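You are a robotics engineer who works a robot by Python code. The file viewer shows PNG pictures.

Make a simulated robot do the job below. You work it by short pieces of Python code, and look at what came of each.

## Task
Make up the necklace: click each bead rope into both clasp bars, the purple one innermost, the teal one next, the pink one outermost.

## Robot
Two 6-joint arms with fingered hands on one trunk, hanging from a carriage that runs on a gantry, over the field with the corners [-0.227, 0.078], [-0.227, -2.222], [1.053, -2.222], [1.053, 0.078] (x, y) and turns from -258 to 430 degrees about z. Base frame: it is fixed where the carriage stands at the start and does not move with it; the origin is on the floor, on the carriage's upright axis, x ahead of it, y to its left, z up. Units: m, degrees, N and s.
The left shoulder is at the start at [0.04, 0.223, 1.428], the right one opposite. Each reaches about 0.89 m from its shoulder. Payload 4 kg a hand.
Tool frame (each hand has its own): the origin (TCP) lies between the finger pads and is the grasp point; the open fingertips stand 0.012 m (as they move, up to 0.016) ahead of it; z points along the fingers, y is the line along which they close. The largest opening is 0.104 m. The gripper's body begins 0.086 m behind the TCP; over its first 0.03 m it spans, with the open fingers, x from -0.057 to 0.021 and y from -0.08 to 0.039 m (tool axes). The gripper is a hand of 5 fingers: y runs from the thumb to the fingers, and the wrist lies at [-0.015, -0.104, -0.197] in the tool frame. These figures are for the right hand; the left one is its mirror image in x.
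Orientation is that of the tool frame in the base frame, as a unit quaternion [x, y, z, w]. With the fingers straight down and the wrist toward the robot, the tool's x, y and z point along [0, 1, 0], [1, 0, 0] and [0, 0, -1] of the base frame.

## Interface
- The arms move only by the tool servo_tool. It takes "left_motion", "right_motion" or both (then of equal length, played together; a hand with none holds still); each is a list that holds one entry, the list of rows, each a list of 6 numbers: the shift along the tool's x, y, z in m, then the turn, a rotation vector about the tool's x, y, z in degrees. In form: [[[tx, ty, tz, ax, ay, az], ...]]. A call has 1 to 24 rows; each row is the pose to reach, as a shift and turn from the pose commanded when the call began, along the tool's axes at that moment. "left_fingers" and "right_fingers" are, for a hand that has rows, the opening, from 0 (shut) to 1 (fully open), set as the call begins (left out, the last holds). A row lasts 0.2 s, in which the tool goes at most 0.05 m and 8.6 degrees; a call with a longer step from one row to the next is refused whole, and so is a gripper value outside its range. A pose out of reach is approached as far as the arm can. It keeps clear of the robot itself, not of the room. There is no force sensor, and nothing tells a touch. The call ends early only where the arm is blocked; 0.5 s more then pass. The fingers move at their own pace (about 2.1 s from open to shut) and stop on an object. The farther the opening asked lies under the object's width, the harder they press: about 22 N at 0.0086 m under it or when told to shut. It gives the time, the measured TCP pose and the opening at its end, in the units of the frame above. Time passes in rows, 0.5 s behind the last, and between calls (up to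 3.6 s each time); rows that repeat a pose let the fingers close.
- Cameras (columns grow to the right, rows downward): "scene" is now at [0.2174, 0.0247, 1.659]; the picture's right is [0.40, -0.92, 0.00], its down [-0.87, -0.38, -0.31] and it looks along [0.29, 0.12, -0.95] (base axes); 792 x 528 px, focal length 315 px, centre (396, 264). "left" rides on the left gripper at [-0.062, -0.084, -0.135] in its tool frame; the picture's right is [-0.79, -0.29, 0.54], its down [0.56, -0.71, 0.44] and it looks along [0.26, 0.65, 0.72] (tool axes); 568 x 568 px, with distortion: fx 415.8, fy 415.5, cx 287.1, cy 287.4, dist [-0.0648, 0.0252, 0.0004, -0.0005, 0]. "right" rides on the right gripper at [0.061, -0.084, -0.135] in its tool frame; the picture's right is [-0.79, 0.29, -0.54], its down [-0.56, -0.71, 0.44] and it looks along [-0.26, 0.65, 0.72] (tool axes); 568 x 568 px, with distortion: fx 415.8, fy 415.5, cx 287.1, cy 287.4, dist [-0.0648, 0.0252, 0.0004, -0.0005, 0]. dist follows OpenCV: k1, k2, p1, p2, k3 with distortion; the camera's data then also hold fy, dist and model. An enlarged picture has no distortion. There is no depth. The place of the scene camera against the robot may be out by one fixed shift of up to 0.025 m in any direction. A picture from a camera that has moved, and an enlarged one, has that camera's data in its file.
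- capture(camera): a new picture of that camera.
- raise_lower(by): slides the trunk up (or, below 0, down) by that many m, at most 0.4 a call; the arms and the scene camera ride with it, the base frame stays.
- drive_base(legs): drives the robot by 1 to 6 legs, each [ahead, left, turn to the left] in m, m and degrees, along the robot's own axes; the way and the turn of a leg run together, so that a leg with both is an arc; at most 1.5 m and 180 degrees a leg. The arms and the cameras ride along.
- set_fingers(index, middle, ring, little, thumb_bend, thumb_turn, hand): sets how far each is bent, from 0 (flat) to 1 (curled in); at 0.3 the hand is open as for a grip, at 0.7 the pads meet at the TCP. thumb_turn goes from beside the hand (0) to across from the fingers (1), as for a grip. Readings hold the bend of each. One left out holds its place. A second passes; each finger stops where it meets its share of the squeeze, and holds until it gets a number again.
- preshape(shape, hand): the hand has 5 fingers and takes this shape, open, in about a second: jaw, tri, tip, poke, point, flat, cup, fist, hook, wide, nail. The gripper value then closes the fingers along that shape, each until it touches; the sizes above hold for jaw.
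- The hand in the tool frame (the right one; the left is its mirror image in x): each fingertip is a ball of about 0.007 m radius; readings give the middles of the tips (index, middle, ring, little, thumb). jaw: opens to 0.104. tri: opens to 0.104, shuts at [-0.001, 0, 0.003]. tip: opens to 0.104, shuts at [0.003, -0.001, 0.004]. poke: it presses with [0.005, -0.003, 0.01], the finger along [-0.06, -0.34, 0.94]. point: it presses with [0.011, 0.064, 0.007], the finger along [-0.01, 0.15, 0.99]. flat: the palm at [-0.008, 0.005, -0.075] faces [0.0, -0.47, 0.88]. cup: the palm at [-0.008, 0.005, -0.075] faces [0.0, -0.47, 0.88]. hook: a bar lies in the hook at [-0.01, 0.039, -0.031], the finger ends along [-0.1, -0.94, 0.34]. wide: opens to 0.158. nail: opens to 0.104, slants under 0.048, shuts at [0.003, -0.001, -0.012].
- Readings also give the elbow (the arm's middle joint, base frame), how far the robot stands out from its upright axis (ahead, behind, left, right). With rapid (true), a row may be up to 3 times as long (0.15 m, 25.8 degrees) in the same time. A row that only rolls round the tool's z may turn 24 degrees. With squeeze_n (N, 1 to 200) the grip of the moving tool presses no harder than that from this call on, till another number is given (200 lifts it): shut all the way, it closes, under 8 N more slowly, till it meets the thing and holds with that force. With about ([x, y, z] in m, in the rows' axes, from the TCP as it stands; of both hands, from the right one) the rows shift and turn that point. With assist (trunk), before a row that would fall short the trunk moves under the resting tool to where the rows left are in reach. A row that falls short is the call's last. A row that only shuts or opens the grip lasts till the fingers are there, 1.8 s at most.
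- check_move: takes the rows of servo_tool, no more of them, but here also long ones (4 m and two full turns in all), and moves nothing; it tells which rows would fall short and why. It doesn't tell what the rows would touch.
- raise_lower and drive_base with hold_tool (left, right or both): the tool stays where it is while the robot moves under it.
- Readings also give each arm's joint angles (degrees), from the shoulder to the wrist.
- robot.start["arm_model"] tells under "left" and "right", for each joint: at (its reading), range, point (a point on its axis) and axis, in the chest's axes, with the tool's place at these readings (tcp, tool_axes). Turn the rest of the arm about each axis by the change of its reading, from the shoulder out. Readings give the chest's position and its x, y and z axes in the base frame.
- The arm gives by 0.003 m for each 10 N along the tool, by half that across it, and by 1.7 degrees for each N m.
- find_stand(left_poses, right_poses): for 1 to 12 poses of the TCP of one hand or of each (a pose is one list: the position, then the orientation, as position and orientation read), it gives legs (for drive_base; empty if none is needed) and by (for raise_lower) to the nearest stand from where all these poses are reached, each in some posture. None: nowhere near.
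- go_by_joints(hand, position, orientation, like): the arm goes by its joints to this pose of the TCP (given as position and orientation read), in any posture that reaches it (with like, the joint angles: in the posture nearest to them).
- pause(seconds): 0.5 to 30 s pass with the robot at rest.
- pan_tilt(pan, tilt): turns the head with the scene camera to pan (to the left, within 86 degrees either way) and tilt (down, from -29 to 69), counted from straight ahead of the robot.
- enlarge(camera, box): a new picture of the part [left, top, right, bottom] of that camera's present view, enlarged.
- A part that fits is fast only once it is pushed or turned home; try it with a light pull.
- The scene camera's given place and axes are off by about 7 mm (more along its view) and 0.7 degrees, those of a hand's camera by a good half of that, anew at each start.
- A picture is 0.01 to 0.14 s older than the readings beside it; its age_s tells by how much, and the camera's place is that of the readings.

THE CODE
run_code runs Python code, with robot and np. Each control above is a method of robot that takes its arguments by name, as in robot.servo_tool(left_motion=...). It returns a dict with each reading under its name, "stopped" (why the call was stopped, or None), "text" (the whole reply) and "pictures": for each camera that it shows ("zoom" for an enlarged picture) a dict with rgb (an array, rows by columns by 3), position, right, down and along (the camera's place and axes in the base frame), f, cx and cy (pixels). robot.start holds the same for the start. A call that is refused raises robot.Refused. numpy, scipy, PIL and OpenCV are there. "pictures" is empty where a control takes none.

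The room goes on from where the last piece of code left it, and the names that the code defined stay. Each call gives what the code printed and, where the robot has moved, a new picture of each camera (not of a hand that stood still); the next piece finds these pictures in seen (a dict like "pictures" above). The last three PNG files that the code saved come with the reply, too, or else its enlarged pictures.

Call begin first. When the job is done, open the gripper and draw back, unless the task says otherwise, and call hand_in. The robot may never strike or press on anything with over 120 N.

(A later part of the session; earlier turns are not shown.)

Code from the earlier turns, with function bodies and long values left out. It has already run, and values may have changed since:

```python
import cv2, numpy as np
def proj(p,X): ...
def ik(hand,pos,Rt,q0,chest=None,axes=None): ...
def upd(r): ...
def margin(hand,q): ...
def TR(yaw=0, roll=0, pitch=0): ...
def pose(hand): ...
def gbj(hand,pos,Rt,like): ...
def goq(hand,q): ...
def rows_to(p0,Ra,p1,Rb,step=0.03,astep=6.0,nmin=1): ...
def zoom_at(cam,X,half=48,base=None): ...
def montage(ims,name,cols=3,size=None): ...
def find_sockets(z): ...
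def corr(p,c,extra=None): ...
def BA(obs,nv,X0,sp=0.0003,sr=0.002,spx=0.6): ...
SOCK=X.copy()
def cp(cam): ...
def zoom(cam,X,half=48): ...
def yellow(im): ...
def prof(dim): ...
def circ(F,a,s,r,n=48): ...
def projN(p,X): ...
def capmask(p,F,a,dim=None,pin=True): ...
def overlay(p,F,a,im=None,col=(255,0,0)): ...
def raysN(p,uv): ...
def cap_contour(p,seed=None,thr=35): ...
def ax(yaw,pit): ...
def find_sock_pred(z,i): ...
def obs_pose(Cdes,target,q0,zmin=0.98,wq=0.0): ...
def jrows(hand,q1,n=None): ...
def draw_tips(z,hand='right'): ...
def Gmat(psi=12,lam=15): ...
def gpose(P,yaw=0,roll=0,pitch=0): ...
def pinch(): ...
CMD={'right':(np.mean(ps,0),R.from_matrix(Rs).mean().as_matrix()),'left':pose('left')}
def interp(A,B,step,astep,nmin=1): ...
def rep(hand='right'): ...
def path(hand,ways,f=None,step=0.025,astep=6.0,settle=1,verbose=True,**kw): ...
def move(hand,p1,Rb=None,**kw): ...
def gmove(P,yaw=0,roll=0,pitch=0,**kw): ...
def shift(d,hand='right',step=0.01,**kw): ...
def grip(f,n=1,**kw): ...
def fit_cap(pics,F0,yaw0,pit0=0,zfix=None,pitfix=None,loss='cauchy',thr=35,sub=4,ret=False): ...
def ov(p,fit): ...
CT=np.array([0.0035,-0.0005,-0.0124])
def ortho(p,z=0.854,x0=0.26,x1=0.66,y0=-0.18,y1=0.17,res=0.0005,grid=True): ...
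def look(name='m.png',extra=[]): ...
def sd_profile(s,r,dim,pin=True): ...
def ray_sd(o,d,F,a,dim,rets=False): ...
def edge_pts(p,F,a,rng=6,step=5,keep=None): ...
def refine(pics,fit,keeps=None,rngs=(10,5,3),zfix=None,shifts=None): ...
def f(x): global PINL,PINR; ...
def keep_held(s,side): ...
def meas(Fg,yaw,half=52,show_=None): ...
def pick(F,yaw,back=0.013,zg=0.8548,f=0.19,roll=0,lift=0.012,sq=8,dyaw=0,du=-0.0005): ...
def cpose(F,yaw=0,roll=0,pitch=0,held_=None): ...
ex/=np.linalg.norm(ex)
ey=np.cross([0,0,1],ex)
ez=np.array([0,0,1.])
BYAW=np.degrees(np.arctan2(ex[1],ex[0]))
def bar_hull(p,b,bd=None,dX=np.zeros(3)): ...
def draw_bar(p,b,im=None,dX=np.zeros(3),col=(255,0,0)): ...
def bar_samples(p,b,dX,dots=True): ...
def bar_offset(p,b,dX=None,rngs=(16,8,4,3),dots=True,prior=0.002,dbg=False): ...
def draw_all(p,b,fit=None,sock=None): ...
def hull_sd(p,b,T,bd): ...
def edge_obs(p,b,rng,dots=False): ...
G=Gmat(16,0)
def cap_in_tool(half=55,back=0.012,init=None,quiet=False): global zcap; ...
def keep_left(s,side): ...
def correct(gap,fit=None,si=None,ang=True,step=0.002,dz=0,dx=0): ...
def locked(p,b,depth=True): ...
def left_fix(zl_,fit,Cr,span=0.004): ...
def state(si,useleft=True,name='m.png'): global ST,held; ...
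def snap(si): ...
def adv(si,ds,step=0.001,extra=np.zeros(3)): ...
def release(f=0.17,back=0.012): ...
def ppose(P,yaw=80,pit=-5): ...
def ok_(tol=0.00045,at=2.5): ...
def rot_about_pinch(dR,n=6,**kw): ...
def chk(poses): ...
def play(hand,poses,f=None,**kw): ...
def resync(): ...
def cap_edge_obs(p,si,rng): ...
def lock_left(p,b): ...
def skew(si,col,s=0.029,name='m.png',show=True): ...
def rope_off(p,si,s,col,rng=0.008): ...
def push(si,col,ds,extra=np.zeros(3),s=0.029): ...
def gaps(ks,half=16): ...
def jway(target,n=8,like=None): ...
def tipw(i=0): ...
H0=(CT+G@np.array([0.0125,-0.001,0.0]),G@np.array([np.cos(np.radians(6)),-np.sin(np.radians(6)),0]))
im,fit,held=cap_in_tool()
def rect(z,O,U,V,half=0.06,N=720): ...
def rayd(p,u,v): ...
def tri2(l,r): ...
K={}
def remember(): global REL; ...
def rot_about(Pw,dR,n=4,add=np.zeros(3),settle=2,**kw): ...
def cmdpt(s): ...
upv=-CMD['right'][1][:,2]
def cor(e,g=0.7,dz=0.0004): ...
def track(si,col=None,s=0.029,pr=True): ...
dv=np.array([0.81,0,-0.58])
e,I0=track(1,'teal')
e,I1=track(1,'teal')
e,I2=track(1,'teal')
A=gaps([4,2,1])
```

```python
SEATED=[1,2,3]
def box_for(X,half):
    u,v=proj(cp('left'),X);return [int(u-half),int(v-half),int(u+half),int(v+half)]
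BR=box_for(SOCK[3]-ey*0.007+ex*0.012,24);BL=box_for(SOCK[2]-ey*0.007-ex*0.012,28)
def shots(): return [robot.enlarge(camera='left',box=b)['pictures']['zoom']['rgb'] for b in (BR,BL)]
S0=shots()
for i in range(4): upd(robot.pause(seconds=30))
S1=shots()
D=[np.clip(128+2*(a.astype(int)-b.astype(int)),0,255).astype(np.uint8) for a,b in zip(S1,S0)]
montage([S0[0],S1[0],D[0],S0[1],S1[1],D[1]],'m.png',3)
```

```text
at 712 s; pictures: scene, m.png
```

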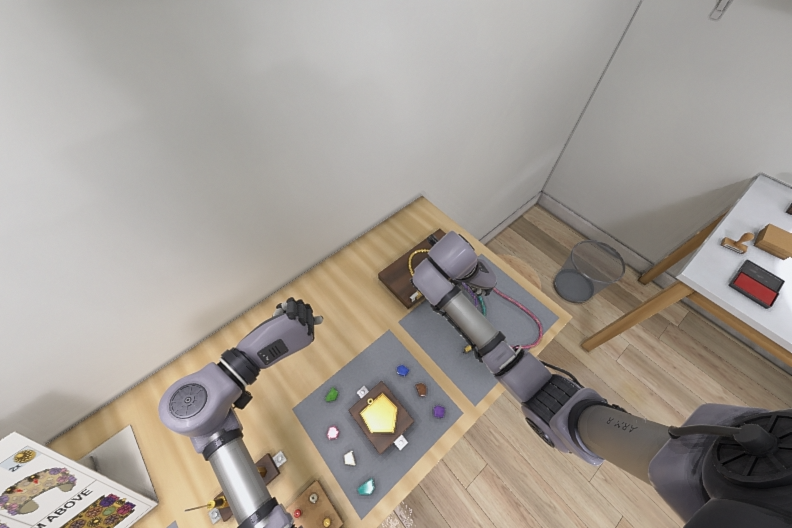

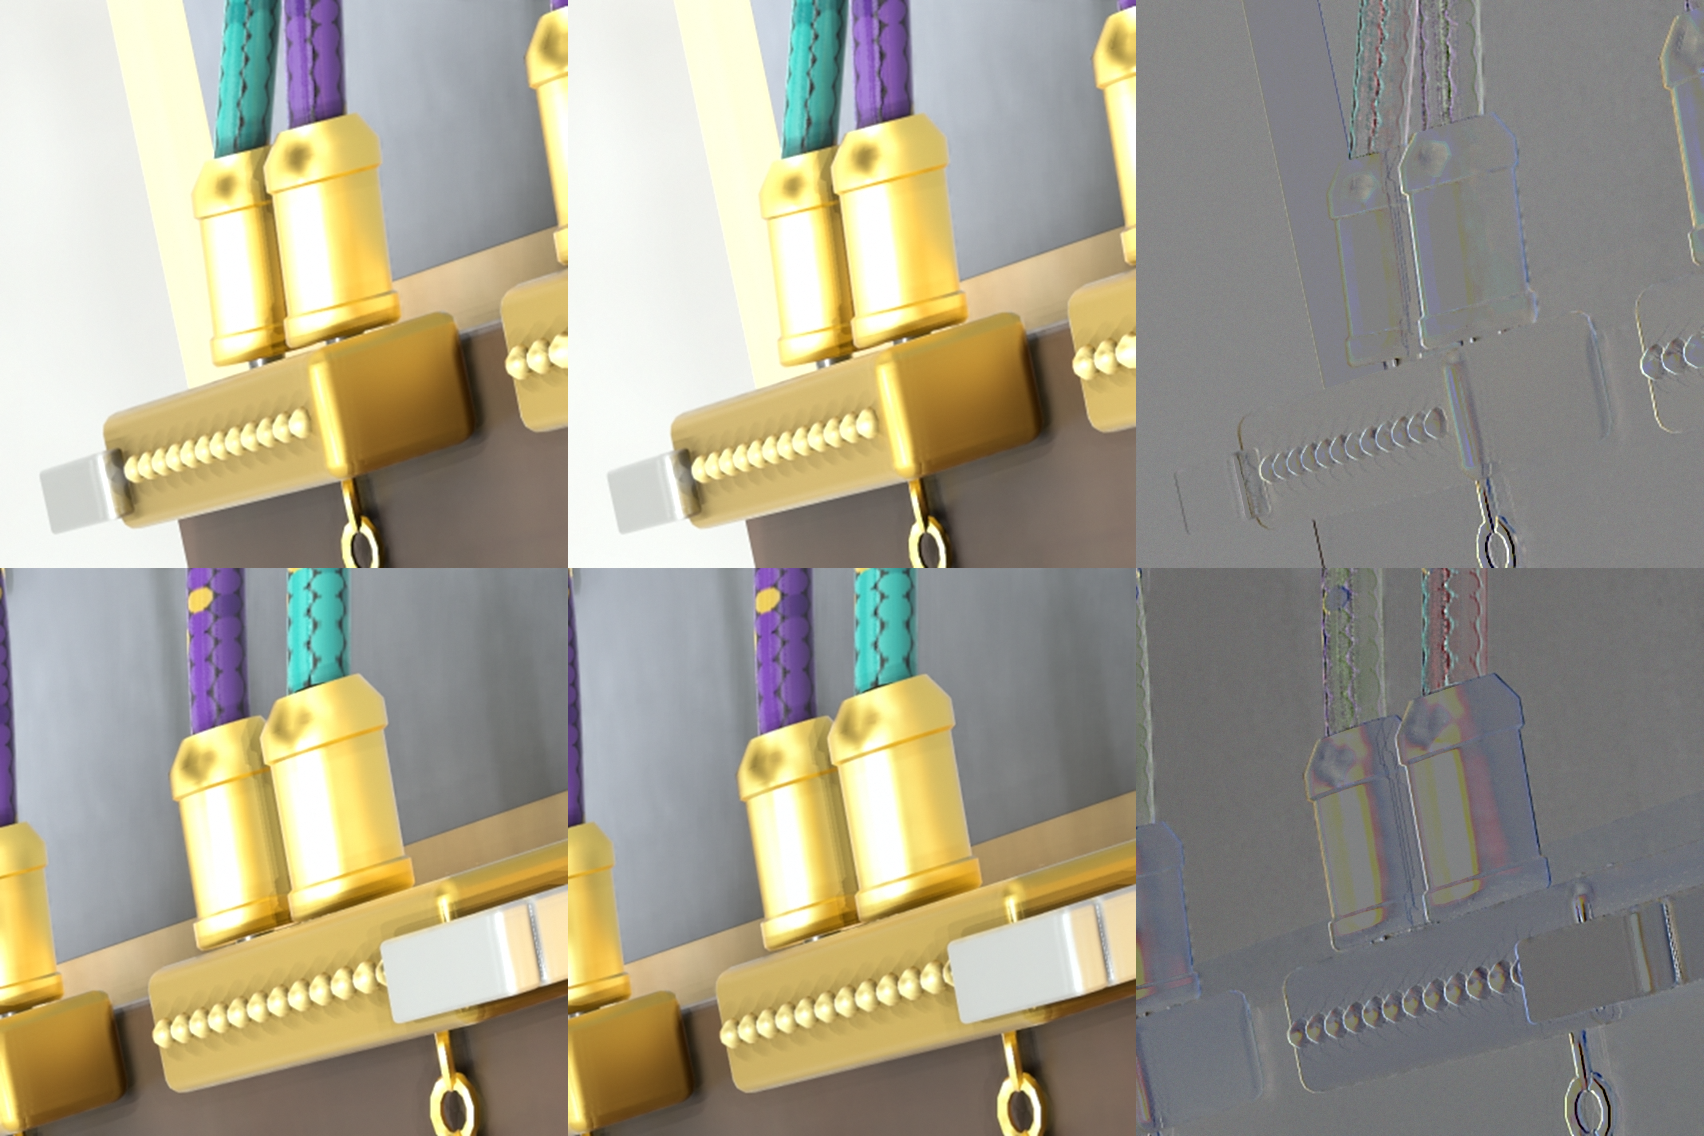

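```python
def hand_true(si):
    zr_=locked(zoom('right',SOCK[si]-ey*0.004+ez*0.008,110),si//3);return zr_['dX'],zr_['res']
def approach_seated(si,roll,psi,back=0.012,gap=0.001,dz=-0.0007,f=0.17):
    global H0,held,upv
    y=np.radians(psi-16);at=G@np.array([np.cos(y),-np.sin(y),0]);H0=(CT+G@np.array([0,-0.0008,0.0008])+at*back,at);held=H0
    T=cpose(SOCK[si]-ey*gap+ez*dz,BYAW,roll,0,H0);upv=-T[1][:,2]
    path('right',[(T[0]+upv*0.035-ey*0.008,T[1])],f=f,step=0.015,astep=5,settle=1,verbose=False)
    path('right',[(T[0]+upv*0.014-ey*0.002,T[1])],step=0.005,settle=3,verbose=False)
    dX,res=hand_true(si);err=pose('right')[0]-dX-(T[0]+upv*0.014-ey*0.002);print('true err',(err*1000).round(1),res)
    shift(-upv*0.008+ey*0.001-err,step=0.003,settle=3,verbose=False)
    dX,res=hand_true(si);err=pose('right')[0]-dX-(T[0]+upv*0.006-ey*0.001);print('true err',(err*1000).round(1),res)
    shift(-upv*0.006+ey*0.001-err*0.7,step=0.002,settle=3,verbose=False)
    dX,res=hand_true(si);err=pose('right')[0]-dX-T[0];print('true err',(err*1000).round(1),res)
    return err
err=approach_seated(4,35,22,back=0.012,gap=0.0013)
montage([zoom('right',SOCK[4]-ey*0.010,85)['rgb'],zoom('left',SOCK[4]-ey*0.012+ez*0.005,32)['rgb']],'m.png',2)
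```

```text
true err [0.7 1.5 1.6] 0.2855942170179848
true err [-0.4  1.1 -2. ] 0.32814796129397594
true err [-0.9  0.1  0.7] 0.33486556321633454
at 718 s; pictures: scene, right, m.png
```

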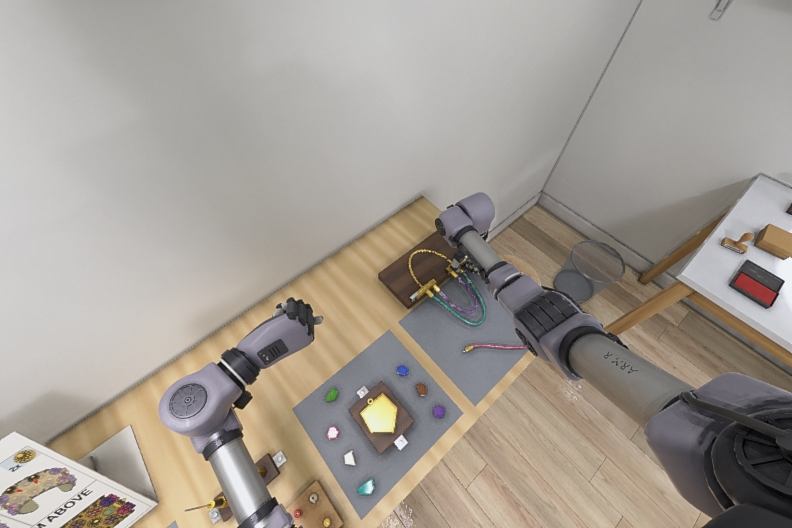

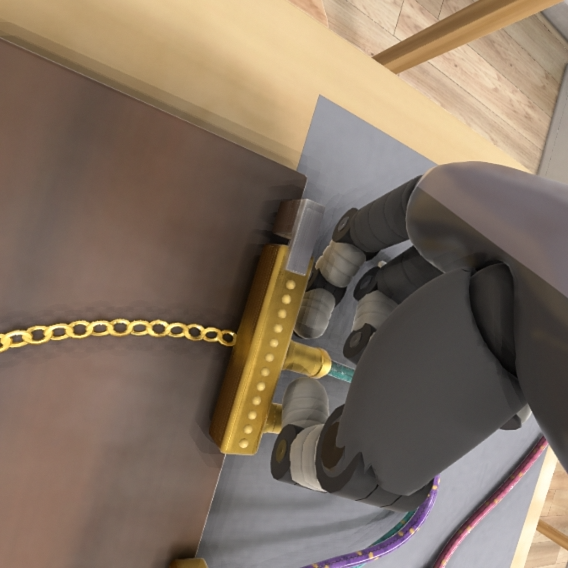

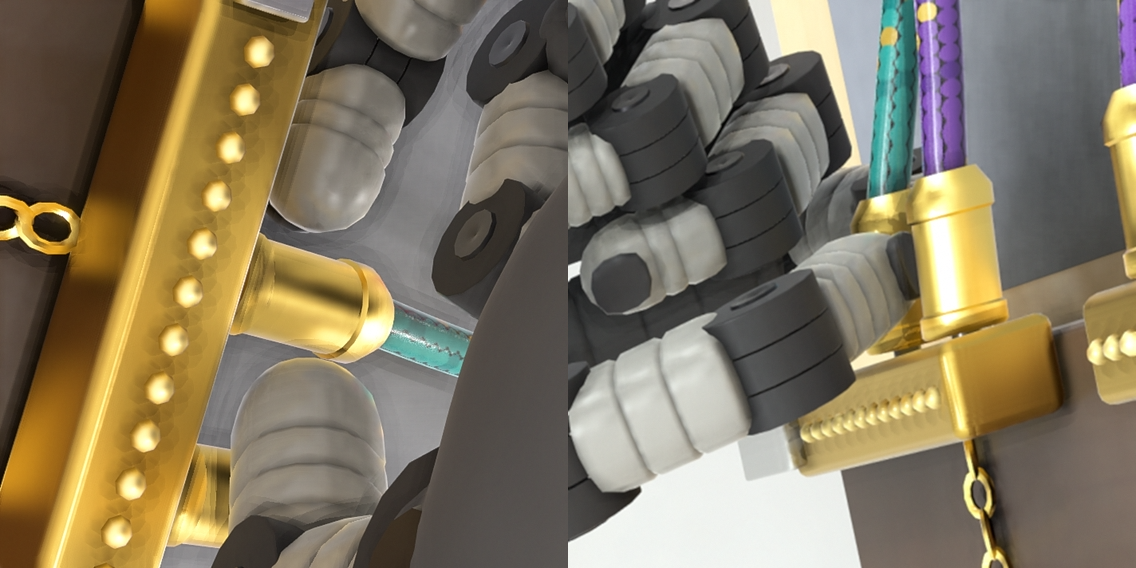

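```python
play('right',[CMD['right']],0.0,squeeze_n=5);grip(None,7)
a0=skew(4,'teal',s=0.027,show=False)[1]
shift(-ey*0.002,step=0.001,settle=2);a1=skew(4,'teal',s=0.027,show=False)[1]
shift(-ey*0.001,step=0.001,settle=2);a2=skew(4,'teal',s=0.027,show=False)[1]
montage([a0[0],a1[0],a2[0],a0[1],a1[1],a2[1]],'m.png',3)
```

```text
right pinch [0.5125 0.1184 0.888 ] err [-1.3  0.4  0.2] [-0.2 -0.   0.1] w 0.0068 q [27.4, 23.4, 0.0, 52.9, 17.6, -95.6, 93.8]
  tips [[7.1, 6.8, -11.8], [0.4, -12.8, -14.1]]
  off -3.05 width 4.90 n [ 0.98 -0.18]
  off -1.60 width 6.00 n [0.34 0.94]
rope offset x,z mm [-3.2  -0.56] angles [-6.8 -1.2] locks [-0.8 -1.9 -0.7] [-0.6 -0.3 -1.7]
right pinch [0.5136 0.1178 0.8885] err [-0.2  1.8  0.7] [-0.  -0.   0.2] w 0.0062 q [26.9, 23.6, 0.0, 53.6, 17.9, -95.9, 93.9]
  off -2.80 width 4.80 n [ 0.98 -0.18]
  off -1.45 width 6.10 n [0.34 0.94]
rope offset x,z mm [-2.94 -0.49] angles [-6.2 -1. ] locks [ 0.3 -1.8 -1.2] [-0.6 -0.3 -1.8]
right pinch [0.5131 0.1179 0.8892] err [-0.7  2.8  1.4] [-0.3 -0.1  0.3] w 0.006 q [26.7, 23.6, 0.0, 54.0, 17.9, -96.1, 94.0]
  off -2.55 width 3.70 n [ 0.98 -0.18]
  off -1.80 width 6.20 n [0.34 0.94]
rope offset x,z mm [-2.76 -0.93] angles [-5.9 -2. ] locks [ 0.2 -0.8 -0.3] [-0.6 -0.3 -1.7]
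at 722 s; pictures: scene, right, m.png
```

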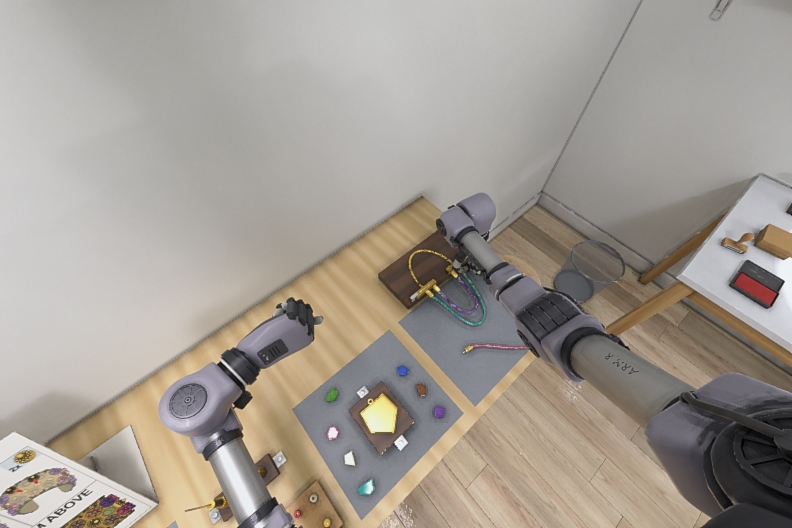

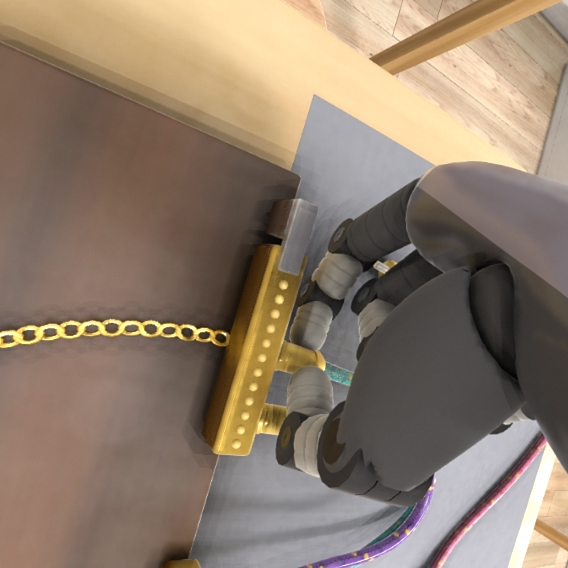

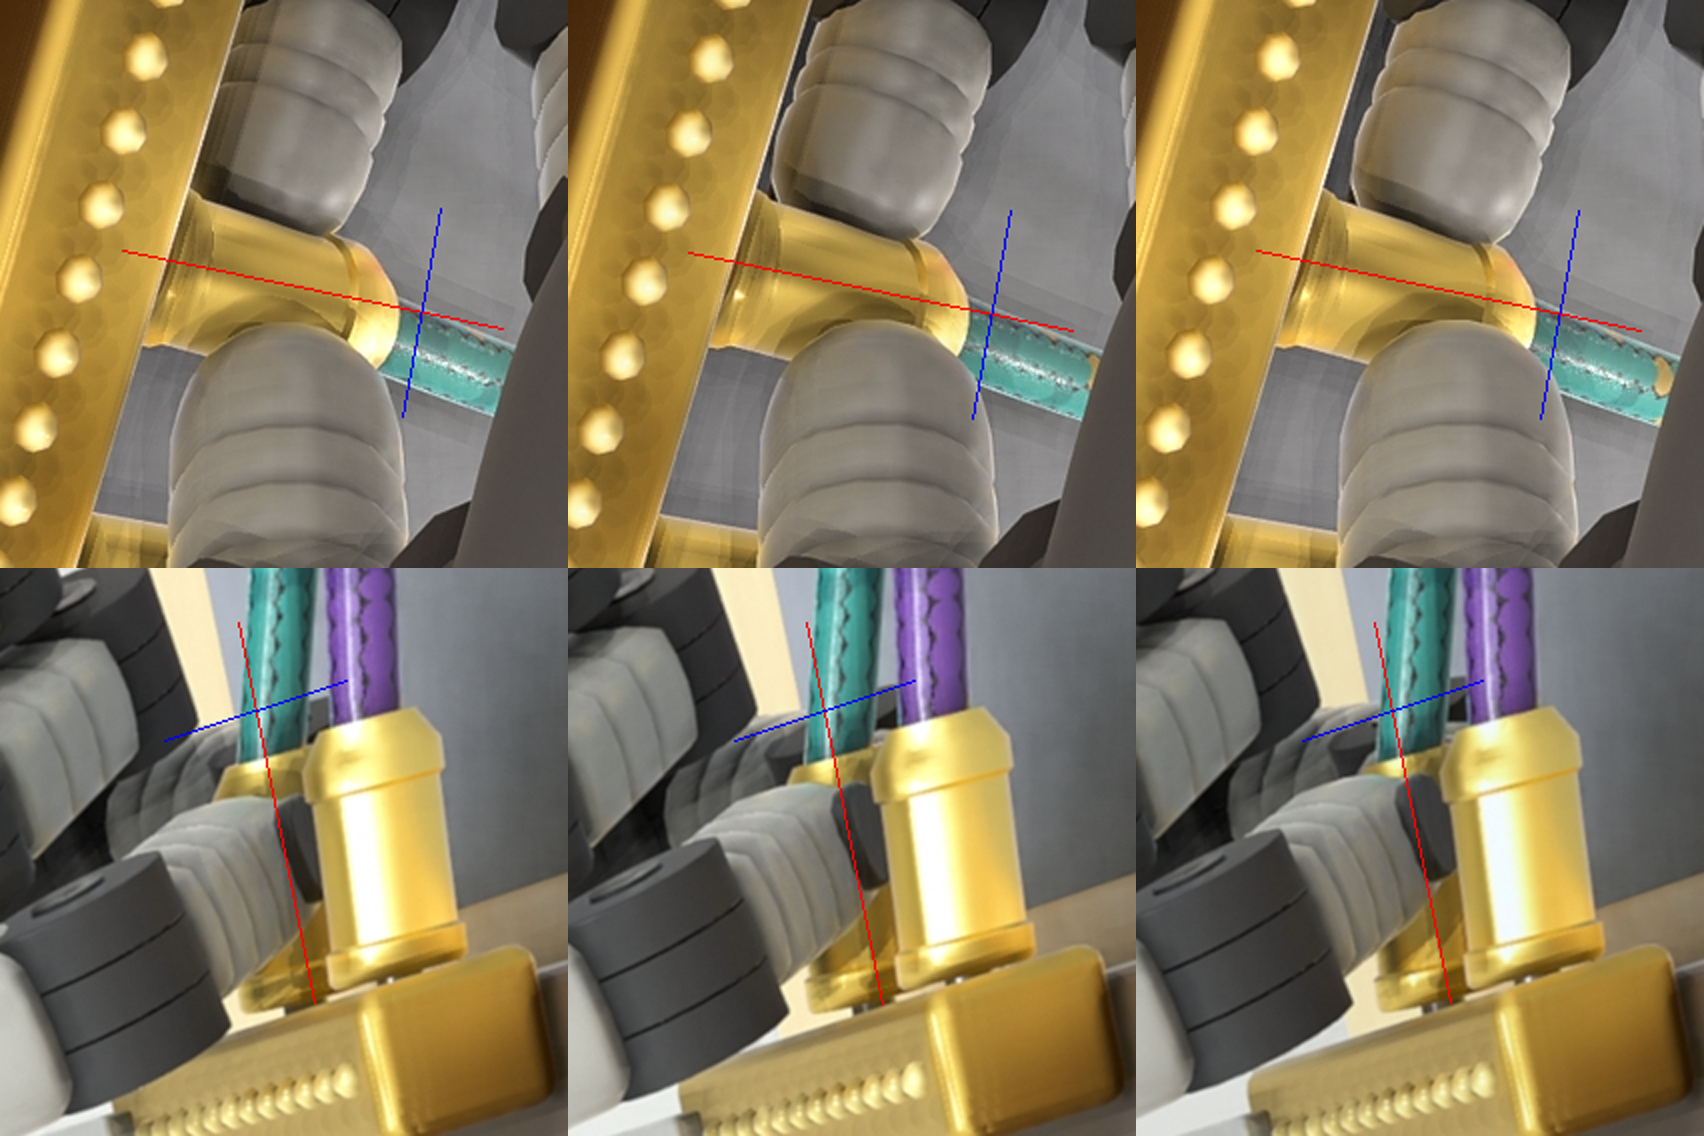

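```python
shift(ey*0.003,step=0.001,settle=1,verbose=False)
grip(0.0,4,squeeze_n=14)
push(4,'teal',[0.001,0.002,0.002],extra=ex*0.002+ez*0.0012,s=0.027)
```

```text
right pinch [0.5136 0.1181 0.8899] err [-0.2  0.1  2.1] [-0.1 -0.1  0.1] w 0.004 q [27.3, 23.5, 0.0, 53.1, 17.7, -95.7, 93.8]
  tips [[7.1, 6.8, -11.8], [-0.4, -10.6, -13.2]]
right pinch [0.5151 0.1194 0.8892] err [-0.7  0.3  0.2] [-0.3 -0.1  0.3] w 0.0037 q [27.6, 23.6, 0.0, 52.7, 17.8, -95.7, 93.6]
  off -0.60 width 3.60 n [ 0.98 -0.19]
  off -0.65 width 5.90 n [0.34 0.94]
rope offset x,z mm [-0.7  -0.44] angles [-1.5 -0.9] locks [-0.5 -1.   0.1] [-0.3 -1.  -0.7]
right pinch [0.5155 0.1207 0.8878] err [-0.3 -0.4 -1.1] [-0.3  0.   0.3] w 0.0037 q [28.3, 23.5, 0.0, 51.4, 17.4, -95.2, 93.3]
  off 0.45 width 4.90 n [ 0.98 -0.2 ]
  off -1.45 width 5.90 n [0.34 0.94]
rope offset x,z mm [ 0.14 -1.59] angles [ 0.3 -3.4] locks [-0.1 -0.9  0.3] [-0.2 -1.1 -0.6]
right pinch [0.5154 0.1211 0.8877] err [-0.4 -1.9 -1.3] [-0.2  0.  -0. ] w 0.0036 q [28.6, 23.4, 0.0, 51.0, 17.3, -95.1, 93.2]
  off 0.55 width 4.90 n [ 0.98 -0.2 ]
  off -1.25 width 6.10 n [0.33 0.94]
rope offset x,z mm [ 0.28 -1.42] angles [ 0.6 -3. ] locks [-1.  -0.9 -0.2] [ 0.  -1.1  0. ]
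at 727 s; pictures: scene, right, m.png
```

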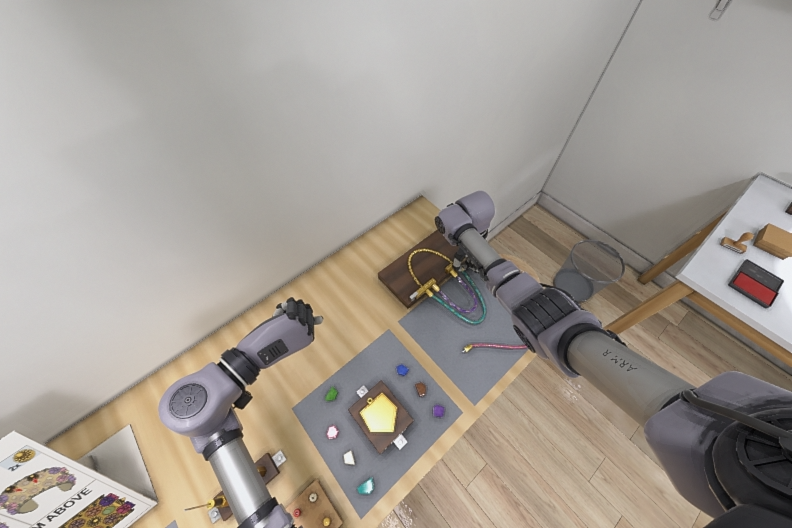

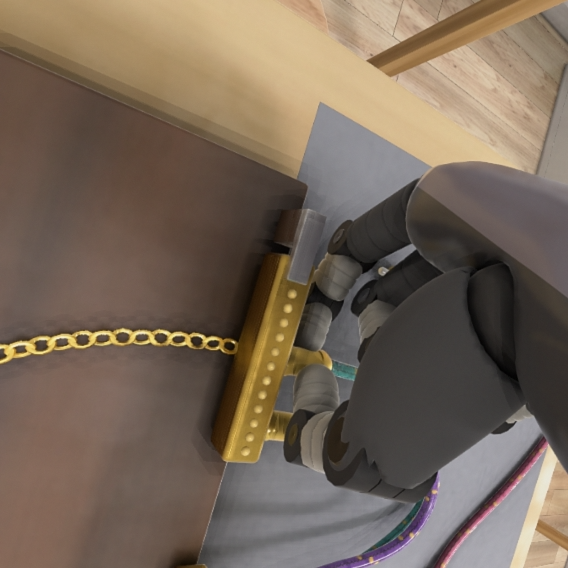

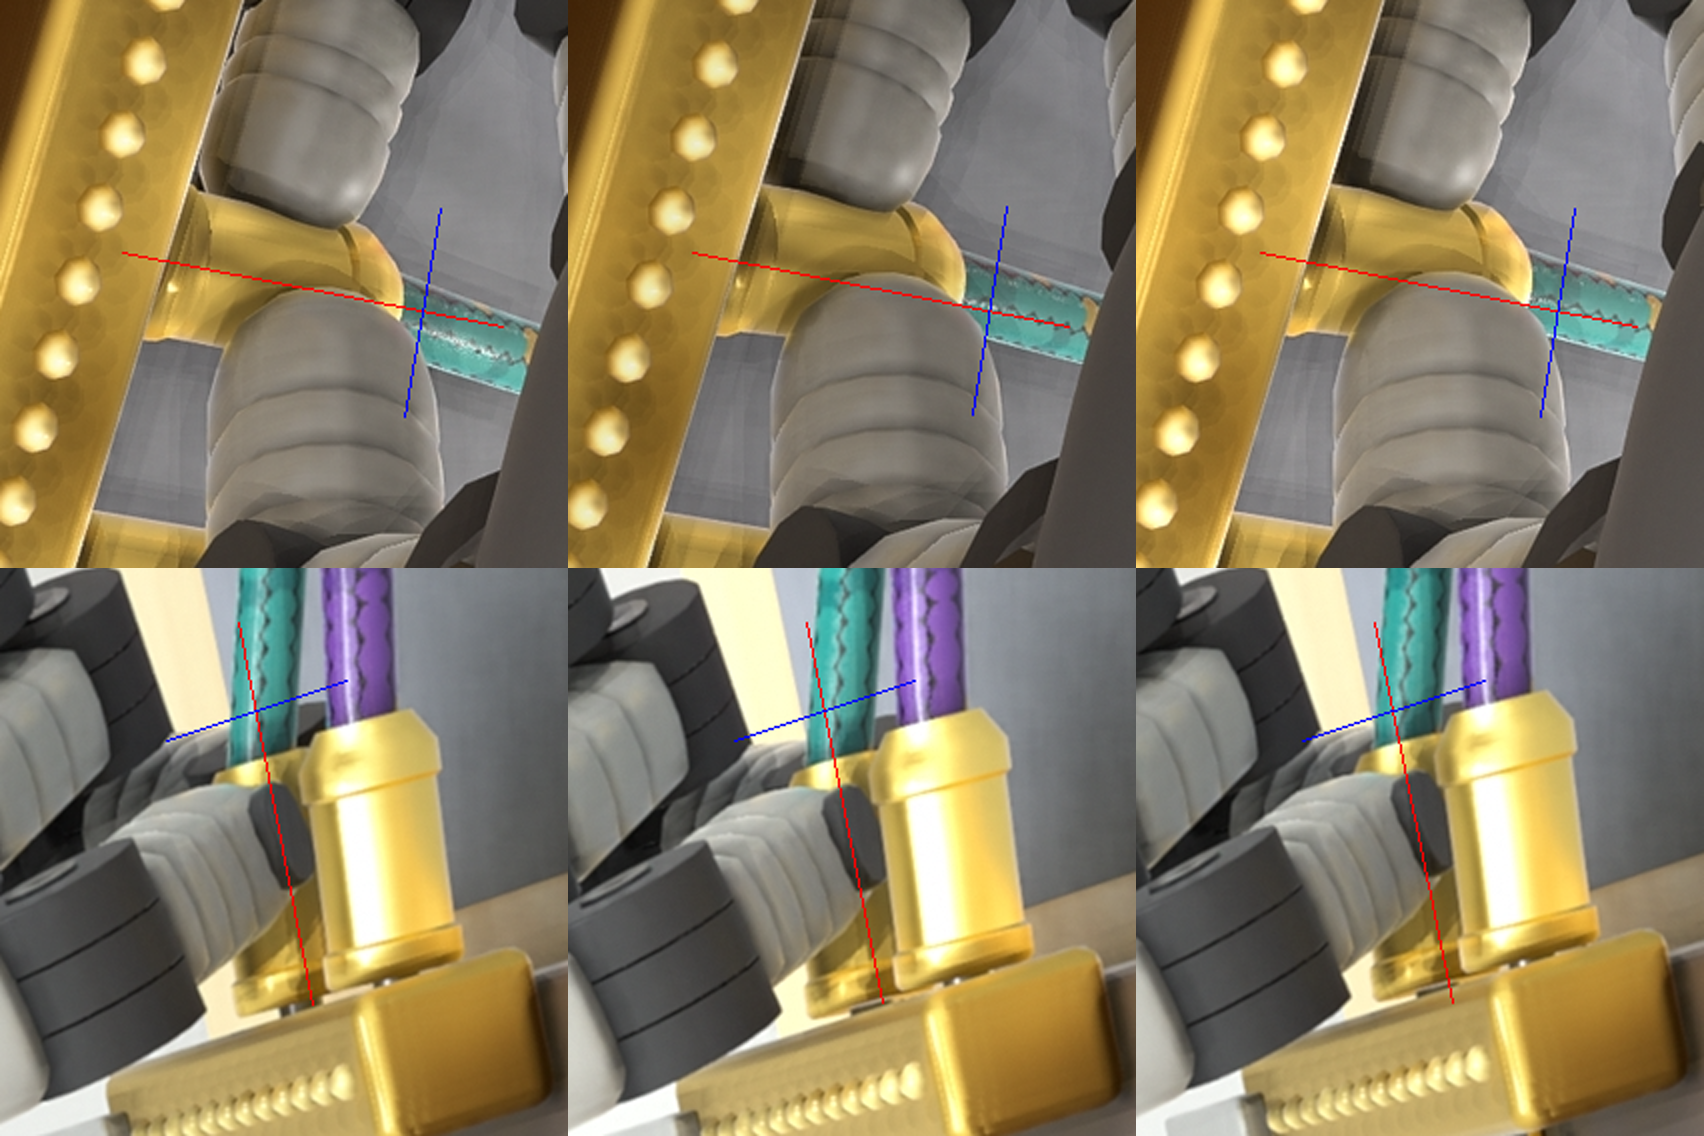

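```python
push(4,'teal',[0.001,0.0015],extra=ez*0.0008,s=0.027)
shift(-ey*0.0045,step=0.0015,settle=1)
release()
A=gaps([4,2]);montage(A,'n.png',2)
```

```text
right pinch [0.5159 0.1209 0.8886] err [ 0.1 -3.1 -1.1] [-0.3  0.1 -0.1] w 0.0036 q [28.8, 23.4, 0.0, 50.8, 17.2, -95.1, 93.2]
  off 0.35 width 4.90 n [ 0.98 -0.2 ]
  off -0.55 width 5.90 n [0.33 0.94]
rope offset x,z mm [ 0.22 -0.66] angles [ 0.5 -1.4] locks [-1.  -0.9 -0.3] [-0.  -1.1 -0. ]
right pinch [0.5163 0.1214 0.8887] err [ 0.5 -4.1 -1. ] [-0.3  0.1 -0.1] w 0.0037 q [29.0, 23.3, 0.0, 50.5, 17.1, -95.1, 93.1]
  off -0.15 width 4.90 n [ 0.98 -0.2 ]
  off -0.25 width 5.70 n [0.33 0.94]
rope offset x,z mm [-0.19 -0.2 ] angles [-0.4 -0.4] locks [-0.4 -1.  -1. ] [ 0.  -1.1  0.1]
right pinch [0.5156 0.1221 0.8887] err [-0.2  1.1 -1.1] [-0.1 -0.2  0. ] w 0.0037 q [28.1, 23.5, 0.0, 52.0, 17.5, -95.5, 93.4]
right pinch [0.5164 0.1244 0.8911] err [0.6 1.9 1.3] [-0.1 -0.   0. ] w 0.0189 q [28.9, 23.4, 0.0, 51.0, 17.2, -95.2, 93.1]
  tips [[7.1, 15.5, -12.2], [0.0, -18.0, -13.6]]
right pinch [0.5337 0.0942 0.9549] err [0.8 1.8 0.5] [-0.1 -0.1  0.1] w 0.0185 q [20.1, 31.0, 0.0, 72.8, 26.9, -108.2, 98.5]
at 736 s; pictures: scene, right, m.png, n.png
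```

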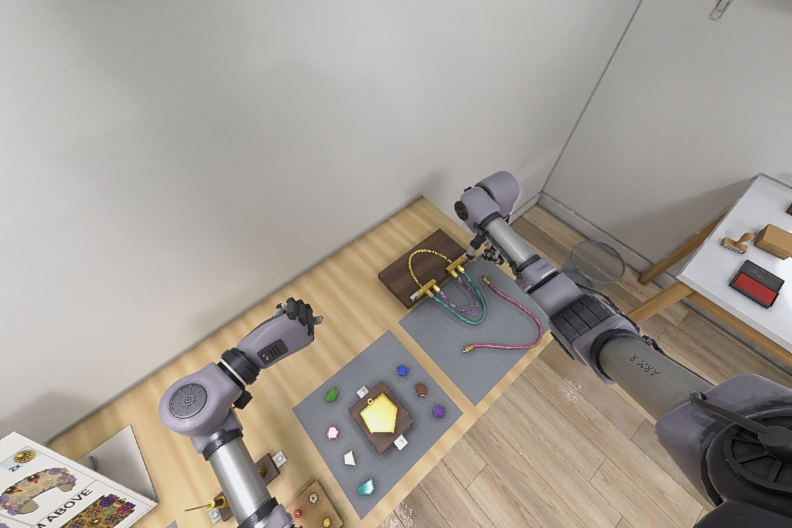

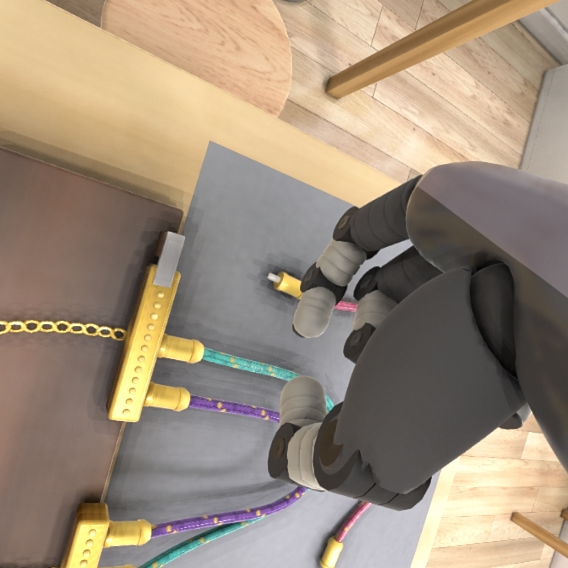

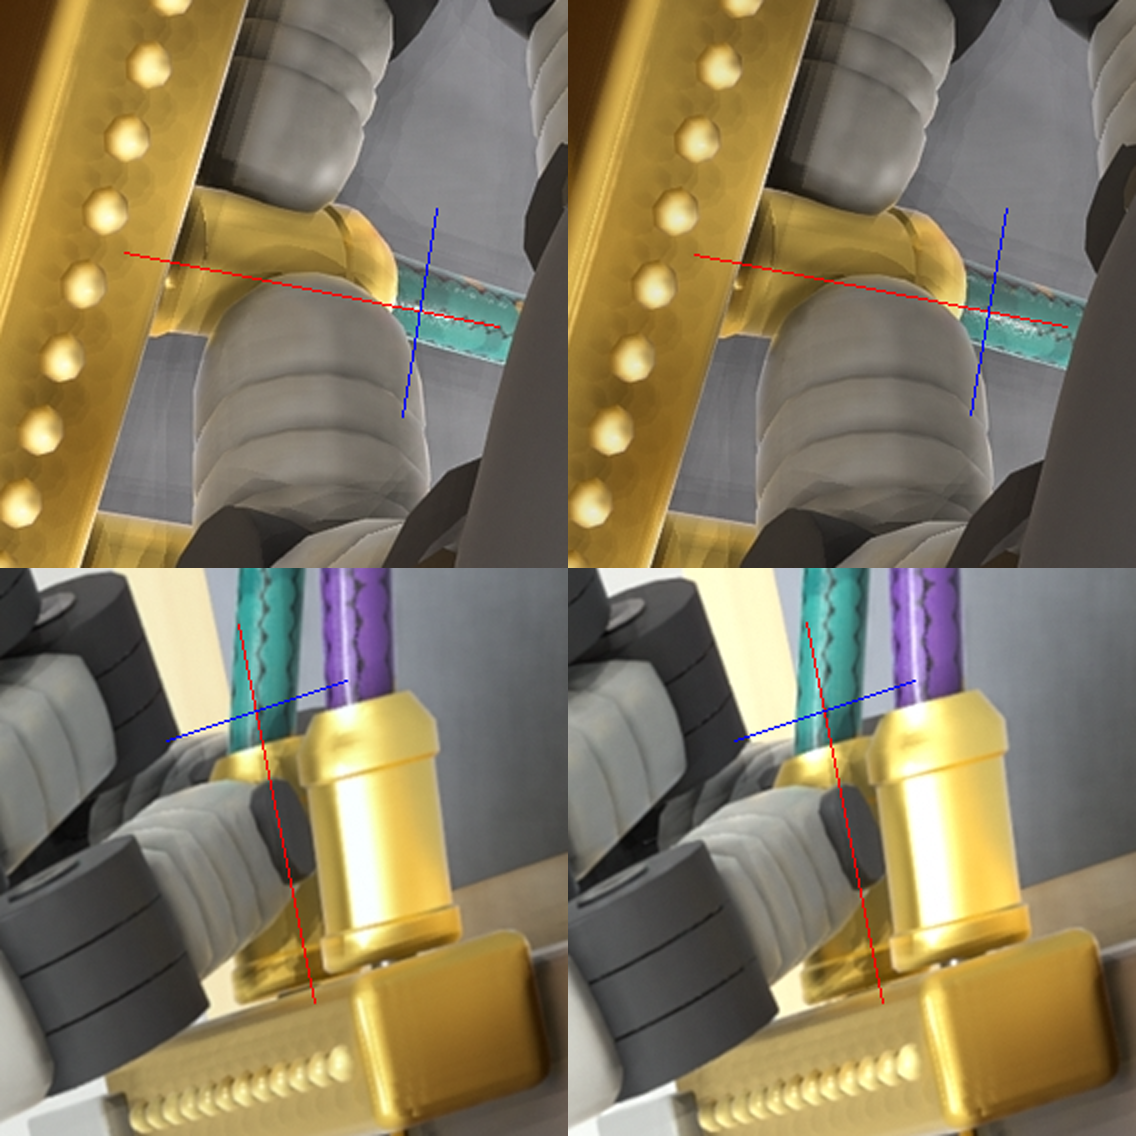

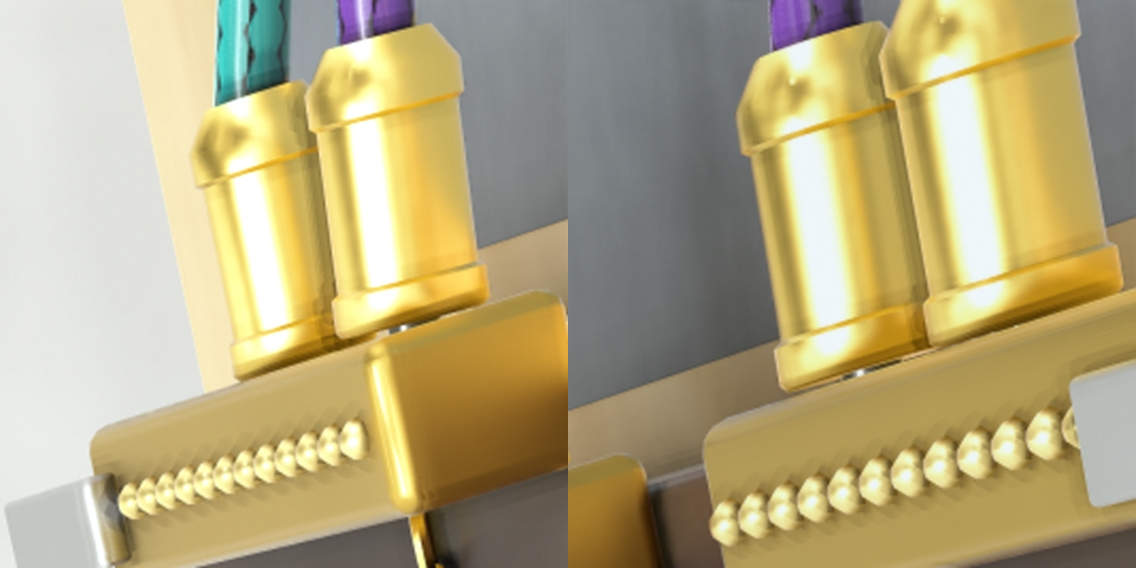

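```python
SEATED=[1,2,3,4]
def approach_seated(si,roll,psi,back=0.012,gap=0.001,dz=-0.0007,f=0.17,lean=0,via=None):
    global H0,held,upv
    y=np.radians(psi-16);l=np.radians(lean);at=G@np.array([np.cos(y)*np.cos(l),-np.sin(y)*np.cos(l),np.sin(l)]);H0=(CT+G@np.array([0,-0.0008,0.0008])+at*back,at);held=H0
    T=cpose(SOCK[si]-ey*gap+ez*dz,BYAW,roll,0,H0);upv=-T[1][:,2]
    path('right',(via or [])+[(T[0]+upv*0.04-ey*0.008+ez*0.005,T[1])],f=f,step=0.015,astep=5,settle=1,verbose=False)
    path('right',[(T[0]+upv*0.014-ey*0.002,T[1])],step=0.005,settle=3,verbose=False)
    dX,res=hand_true(si);err=pose('right')[0]-dX-(T[0]+upv*0.014-ey*0.002);print('true err',(err*1000).round(1),res)
    shift(-upv*0.008+ey*0.001-err*0.7,step=0.003,settle=3,verbose=False)
    dX,res=hand_true(si);err=pose('right')[0]-dX-(T[0]+upv*0.006-ey*0.001);print('true err',(err*1000).round(1),res)
    shift(-upv*0.006+ey*0.001-err*0.6,step=0.002,settle=3,verbose=False)
    dX,res=hand_true(si);err=pose('right')[0]-dX-T[0];print('true err',(err*1000).round(1),res)
    return err
y=np.radians(14-16);l=np.radians(12);at=G@np.array([np.cos(y)*np.cos(l),-np.sin(y)*np.cos(l),np.sin(l)]);Hh=(CT+at*0.0135,at)
Tt=cpose(SOCK[3],BYAW,-29,0,Hh);print(ik('right',*Tt,[17,5,0,50,-55,-91,118]))
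for n,k in K.items(): print(n,(Tt[0]+Tt[1]@k).round(4))
chk([gpose((0.50,0.08,0.95),0,0),(Tt[0]-Tt[1][:,2]*0.04,Tt[1]),Tt])
```

```text
(array([ 12.4,   3.2,   0. ,  53.4, -64.1, -76.7, 129.6]), 0.0)
tIP [0.4564 0.128  0.879 ]
tMCP [0.4329 0.1286 0.9042]
iDIP [0.509  0.1255 0.9033]
iPIP [0.5141 0.1202 0.9279]
mPIP [0.5003 0.1061 0.9126]
5 every row is in reach (array([ 12.4,   3.2,   0. ,  53.4, -64.1, -76.7, 129.6]), 0.0)
at 736 s; pictures: scene
```

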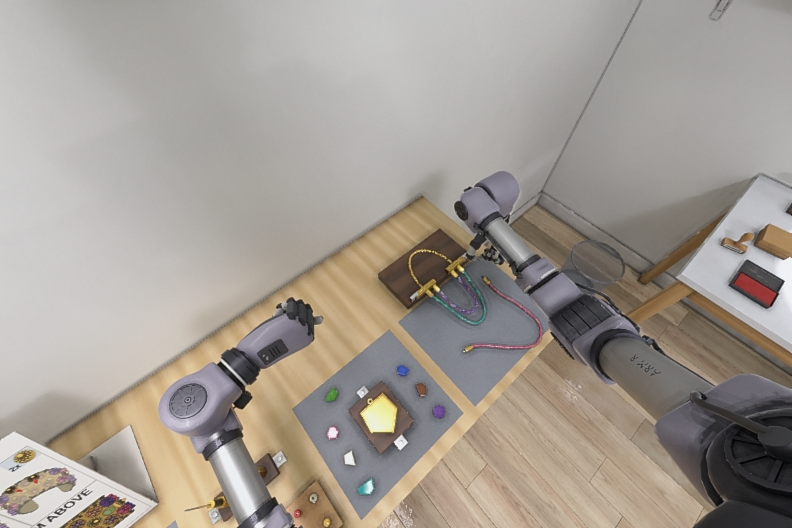

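```python
err=approach_seated(3,-28,14,back=0.0142,gap=0.0007,dz=-0.0004,f=0.155,lean=12,via=[gpose((0.50,0.08,0.955),0,0)])
REL=None
def view(si,half=110): 
    return zoom('right',SOCK[si]-ey*0.010-ex*0.008,half)['rgb']
montage([view(3,70),view(3,150)],'m.png',2)
```

```text
true err [1.9 3.3 0.4] 0.4259871304546492
true err [-1.   2.  -0.9] 0.4752884889567177
true err [-0.1 -0.2  0.7] 0.444593719915477
at 744 s; pictures: scene, right, m.png
```

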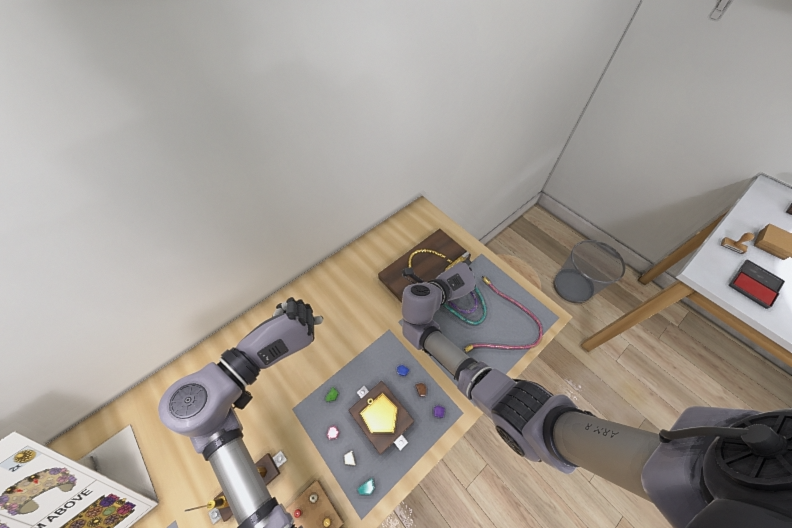

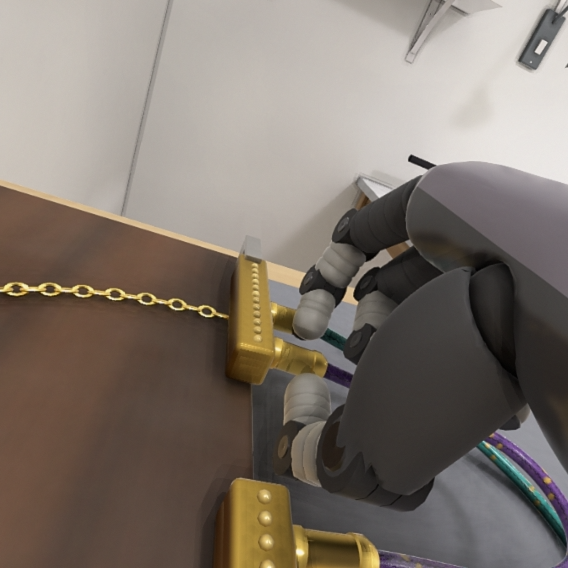

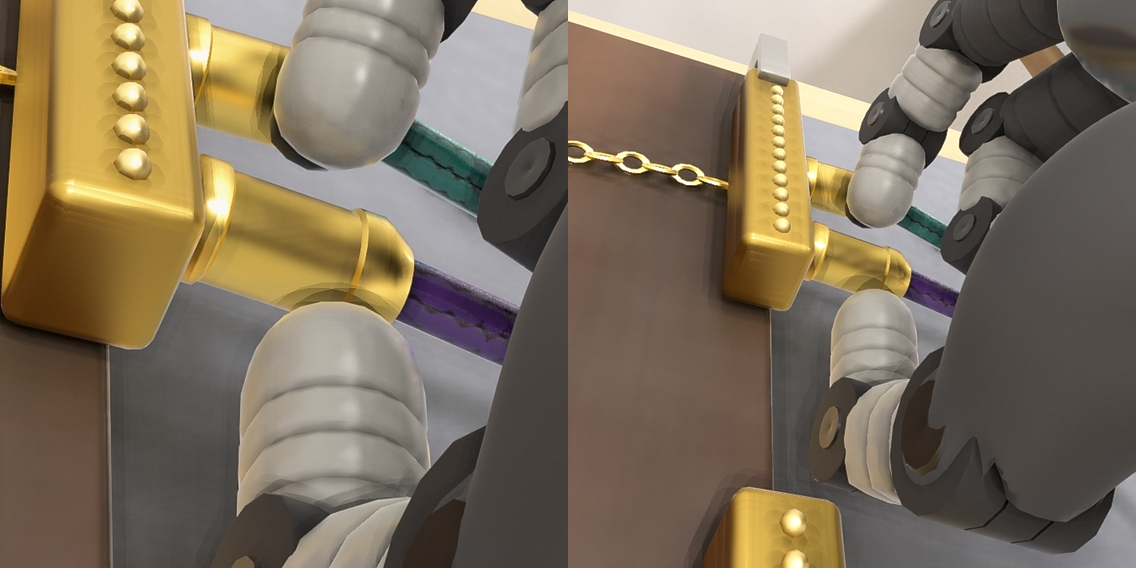

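```python
def rel_from_held():
    global REL
    c=cp('right');p,Rt=pose('right');Ct=Rt.T@(c['position']-p)
    REL=(held[0]-Ct,held[1],held[0]-held[1]*0.0128-Ct)
rel_from_held()
e,I0=track(3,'purple',s=0.027)
play('right',[CMD['right']],0.0,squeeze_n=5);grip(None,7)
e,I1=track(3,'purple',s=0.027)
grip(0.0,4,squeeze_n=14)
e,I2=track(3,'purple',s=0.027)
montage([I0,I1,I2],'m.png',3)
```

```text
rigid tip [-0.22  7.03  0.15] pinch pt [ -0.13 -13.67   0.27] lock res 0.45 rope off -2.74 w 5.6 n [0.58 0.81]
right pinch [0.4886 0.1179 0.8896] err [-0.1  2.7  0.1] [-0.2 -0.1  0.4] w 0.0065 q [11.6, 3.4, 0.0, 55.4, -62.9, -76.8, 127.9]
  tips [[7.0, 8.6, -11.9], [0.3, -11.9, -12.3]]
   rigid tip [-0.38  7.68 -0.01] pinch pt [ -0.24 -13.02   0.05] lock res 0.46 rope off -1.09 w 5.6 n [0.58 0.81]
right pinch [0.4887 0.1181 0.8895] err [0.1 2.9 0.1] [-0.2 -0.1  0.3] w 0.0057 q [11.6, 3.4, 0.0, 55.4, -62.9, -76.8, 128.0]
  tips [[7.1, 8.2, -12.1], [-0.4, -11.1, -13.1]]
   rigid tip [-0.1   7.53  0.18] pinch pt [  0.   -13.17   0.26] lock res 0.27 rope off -0.75 w 5.6 n [0.58 0.81]
at 748 s; pictures: scene, right, m.png
```

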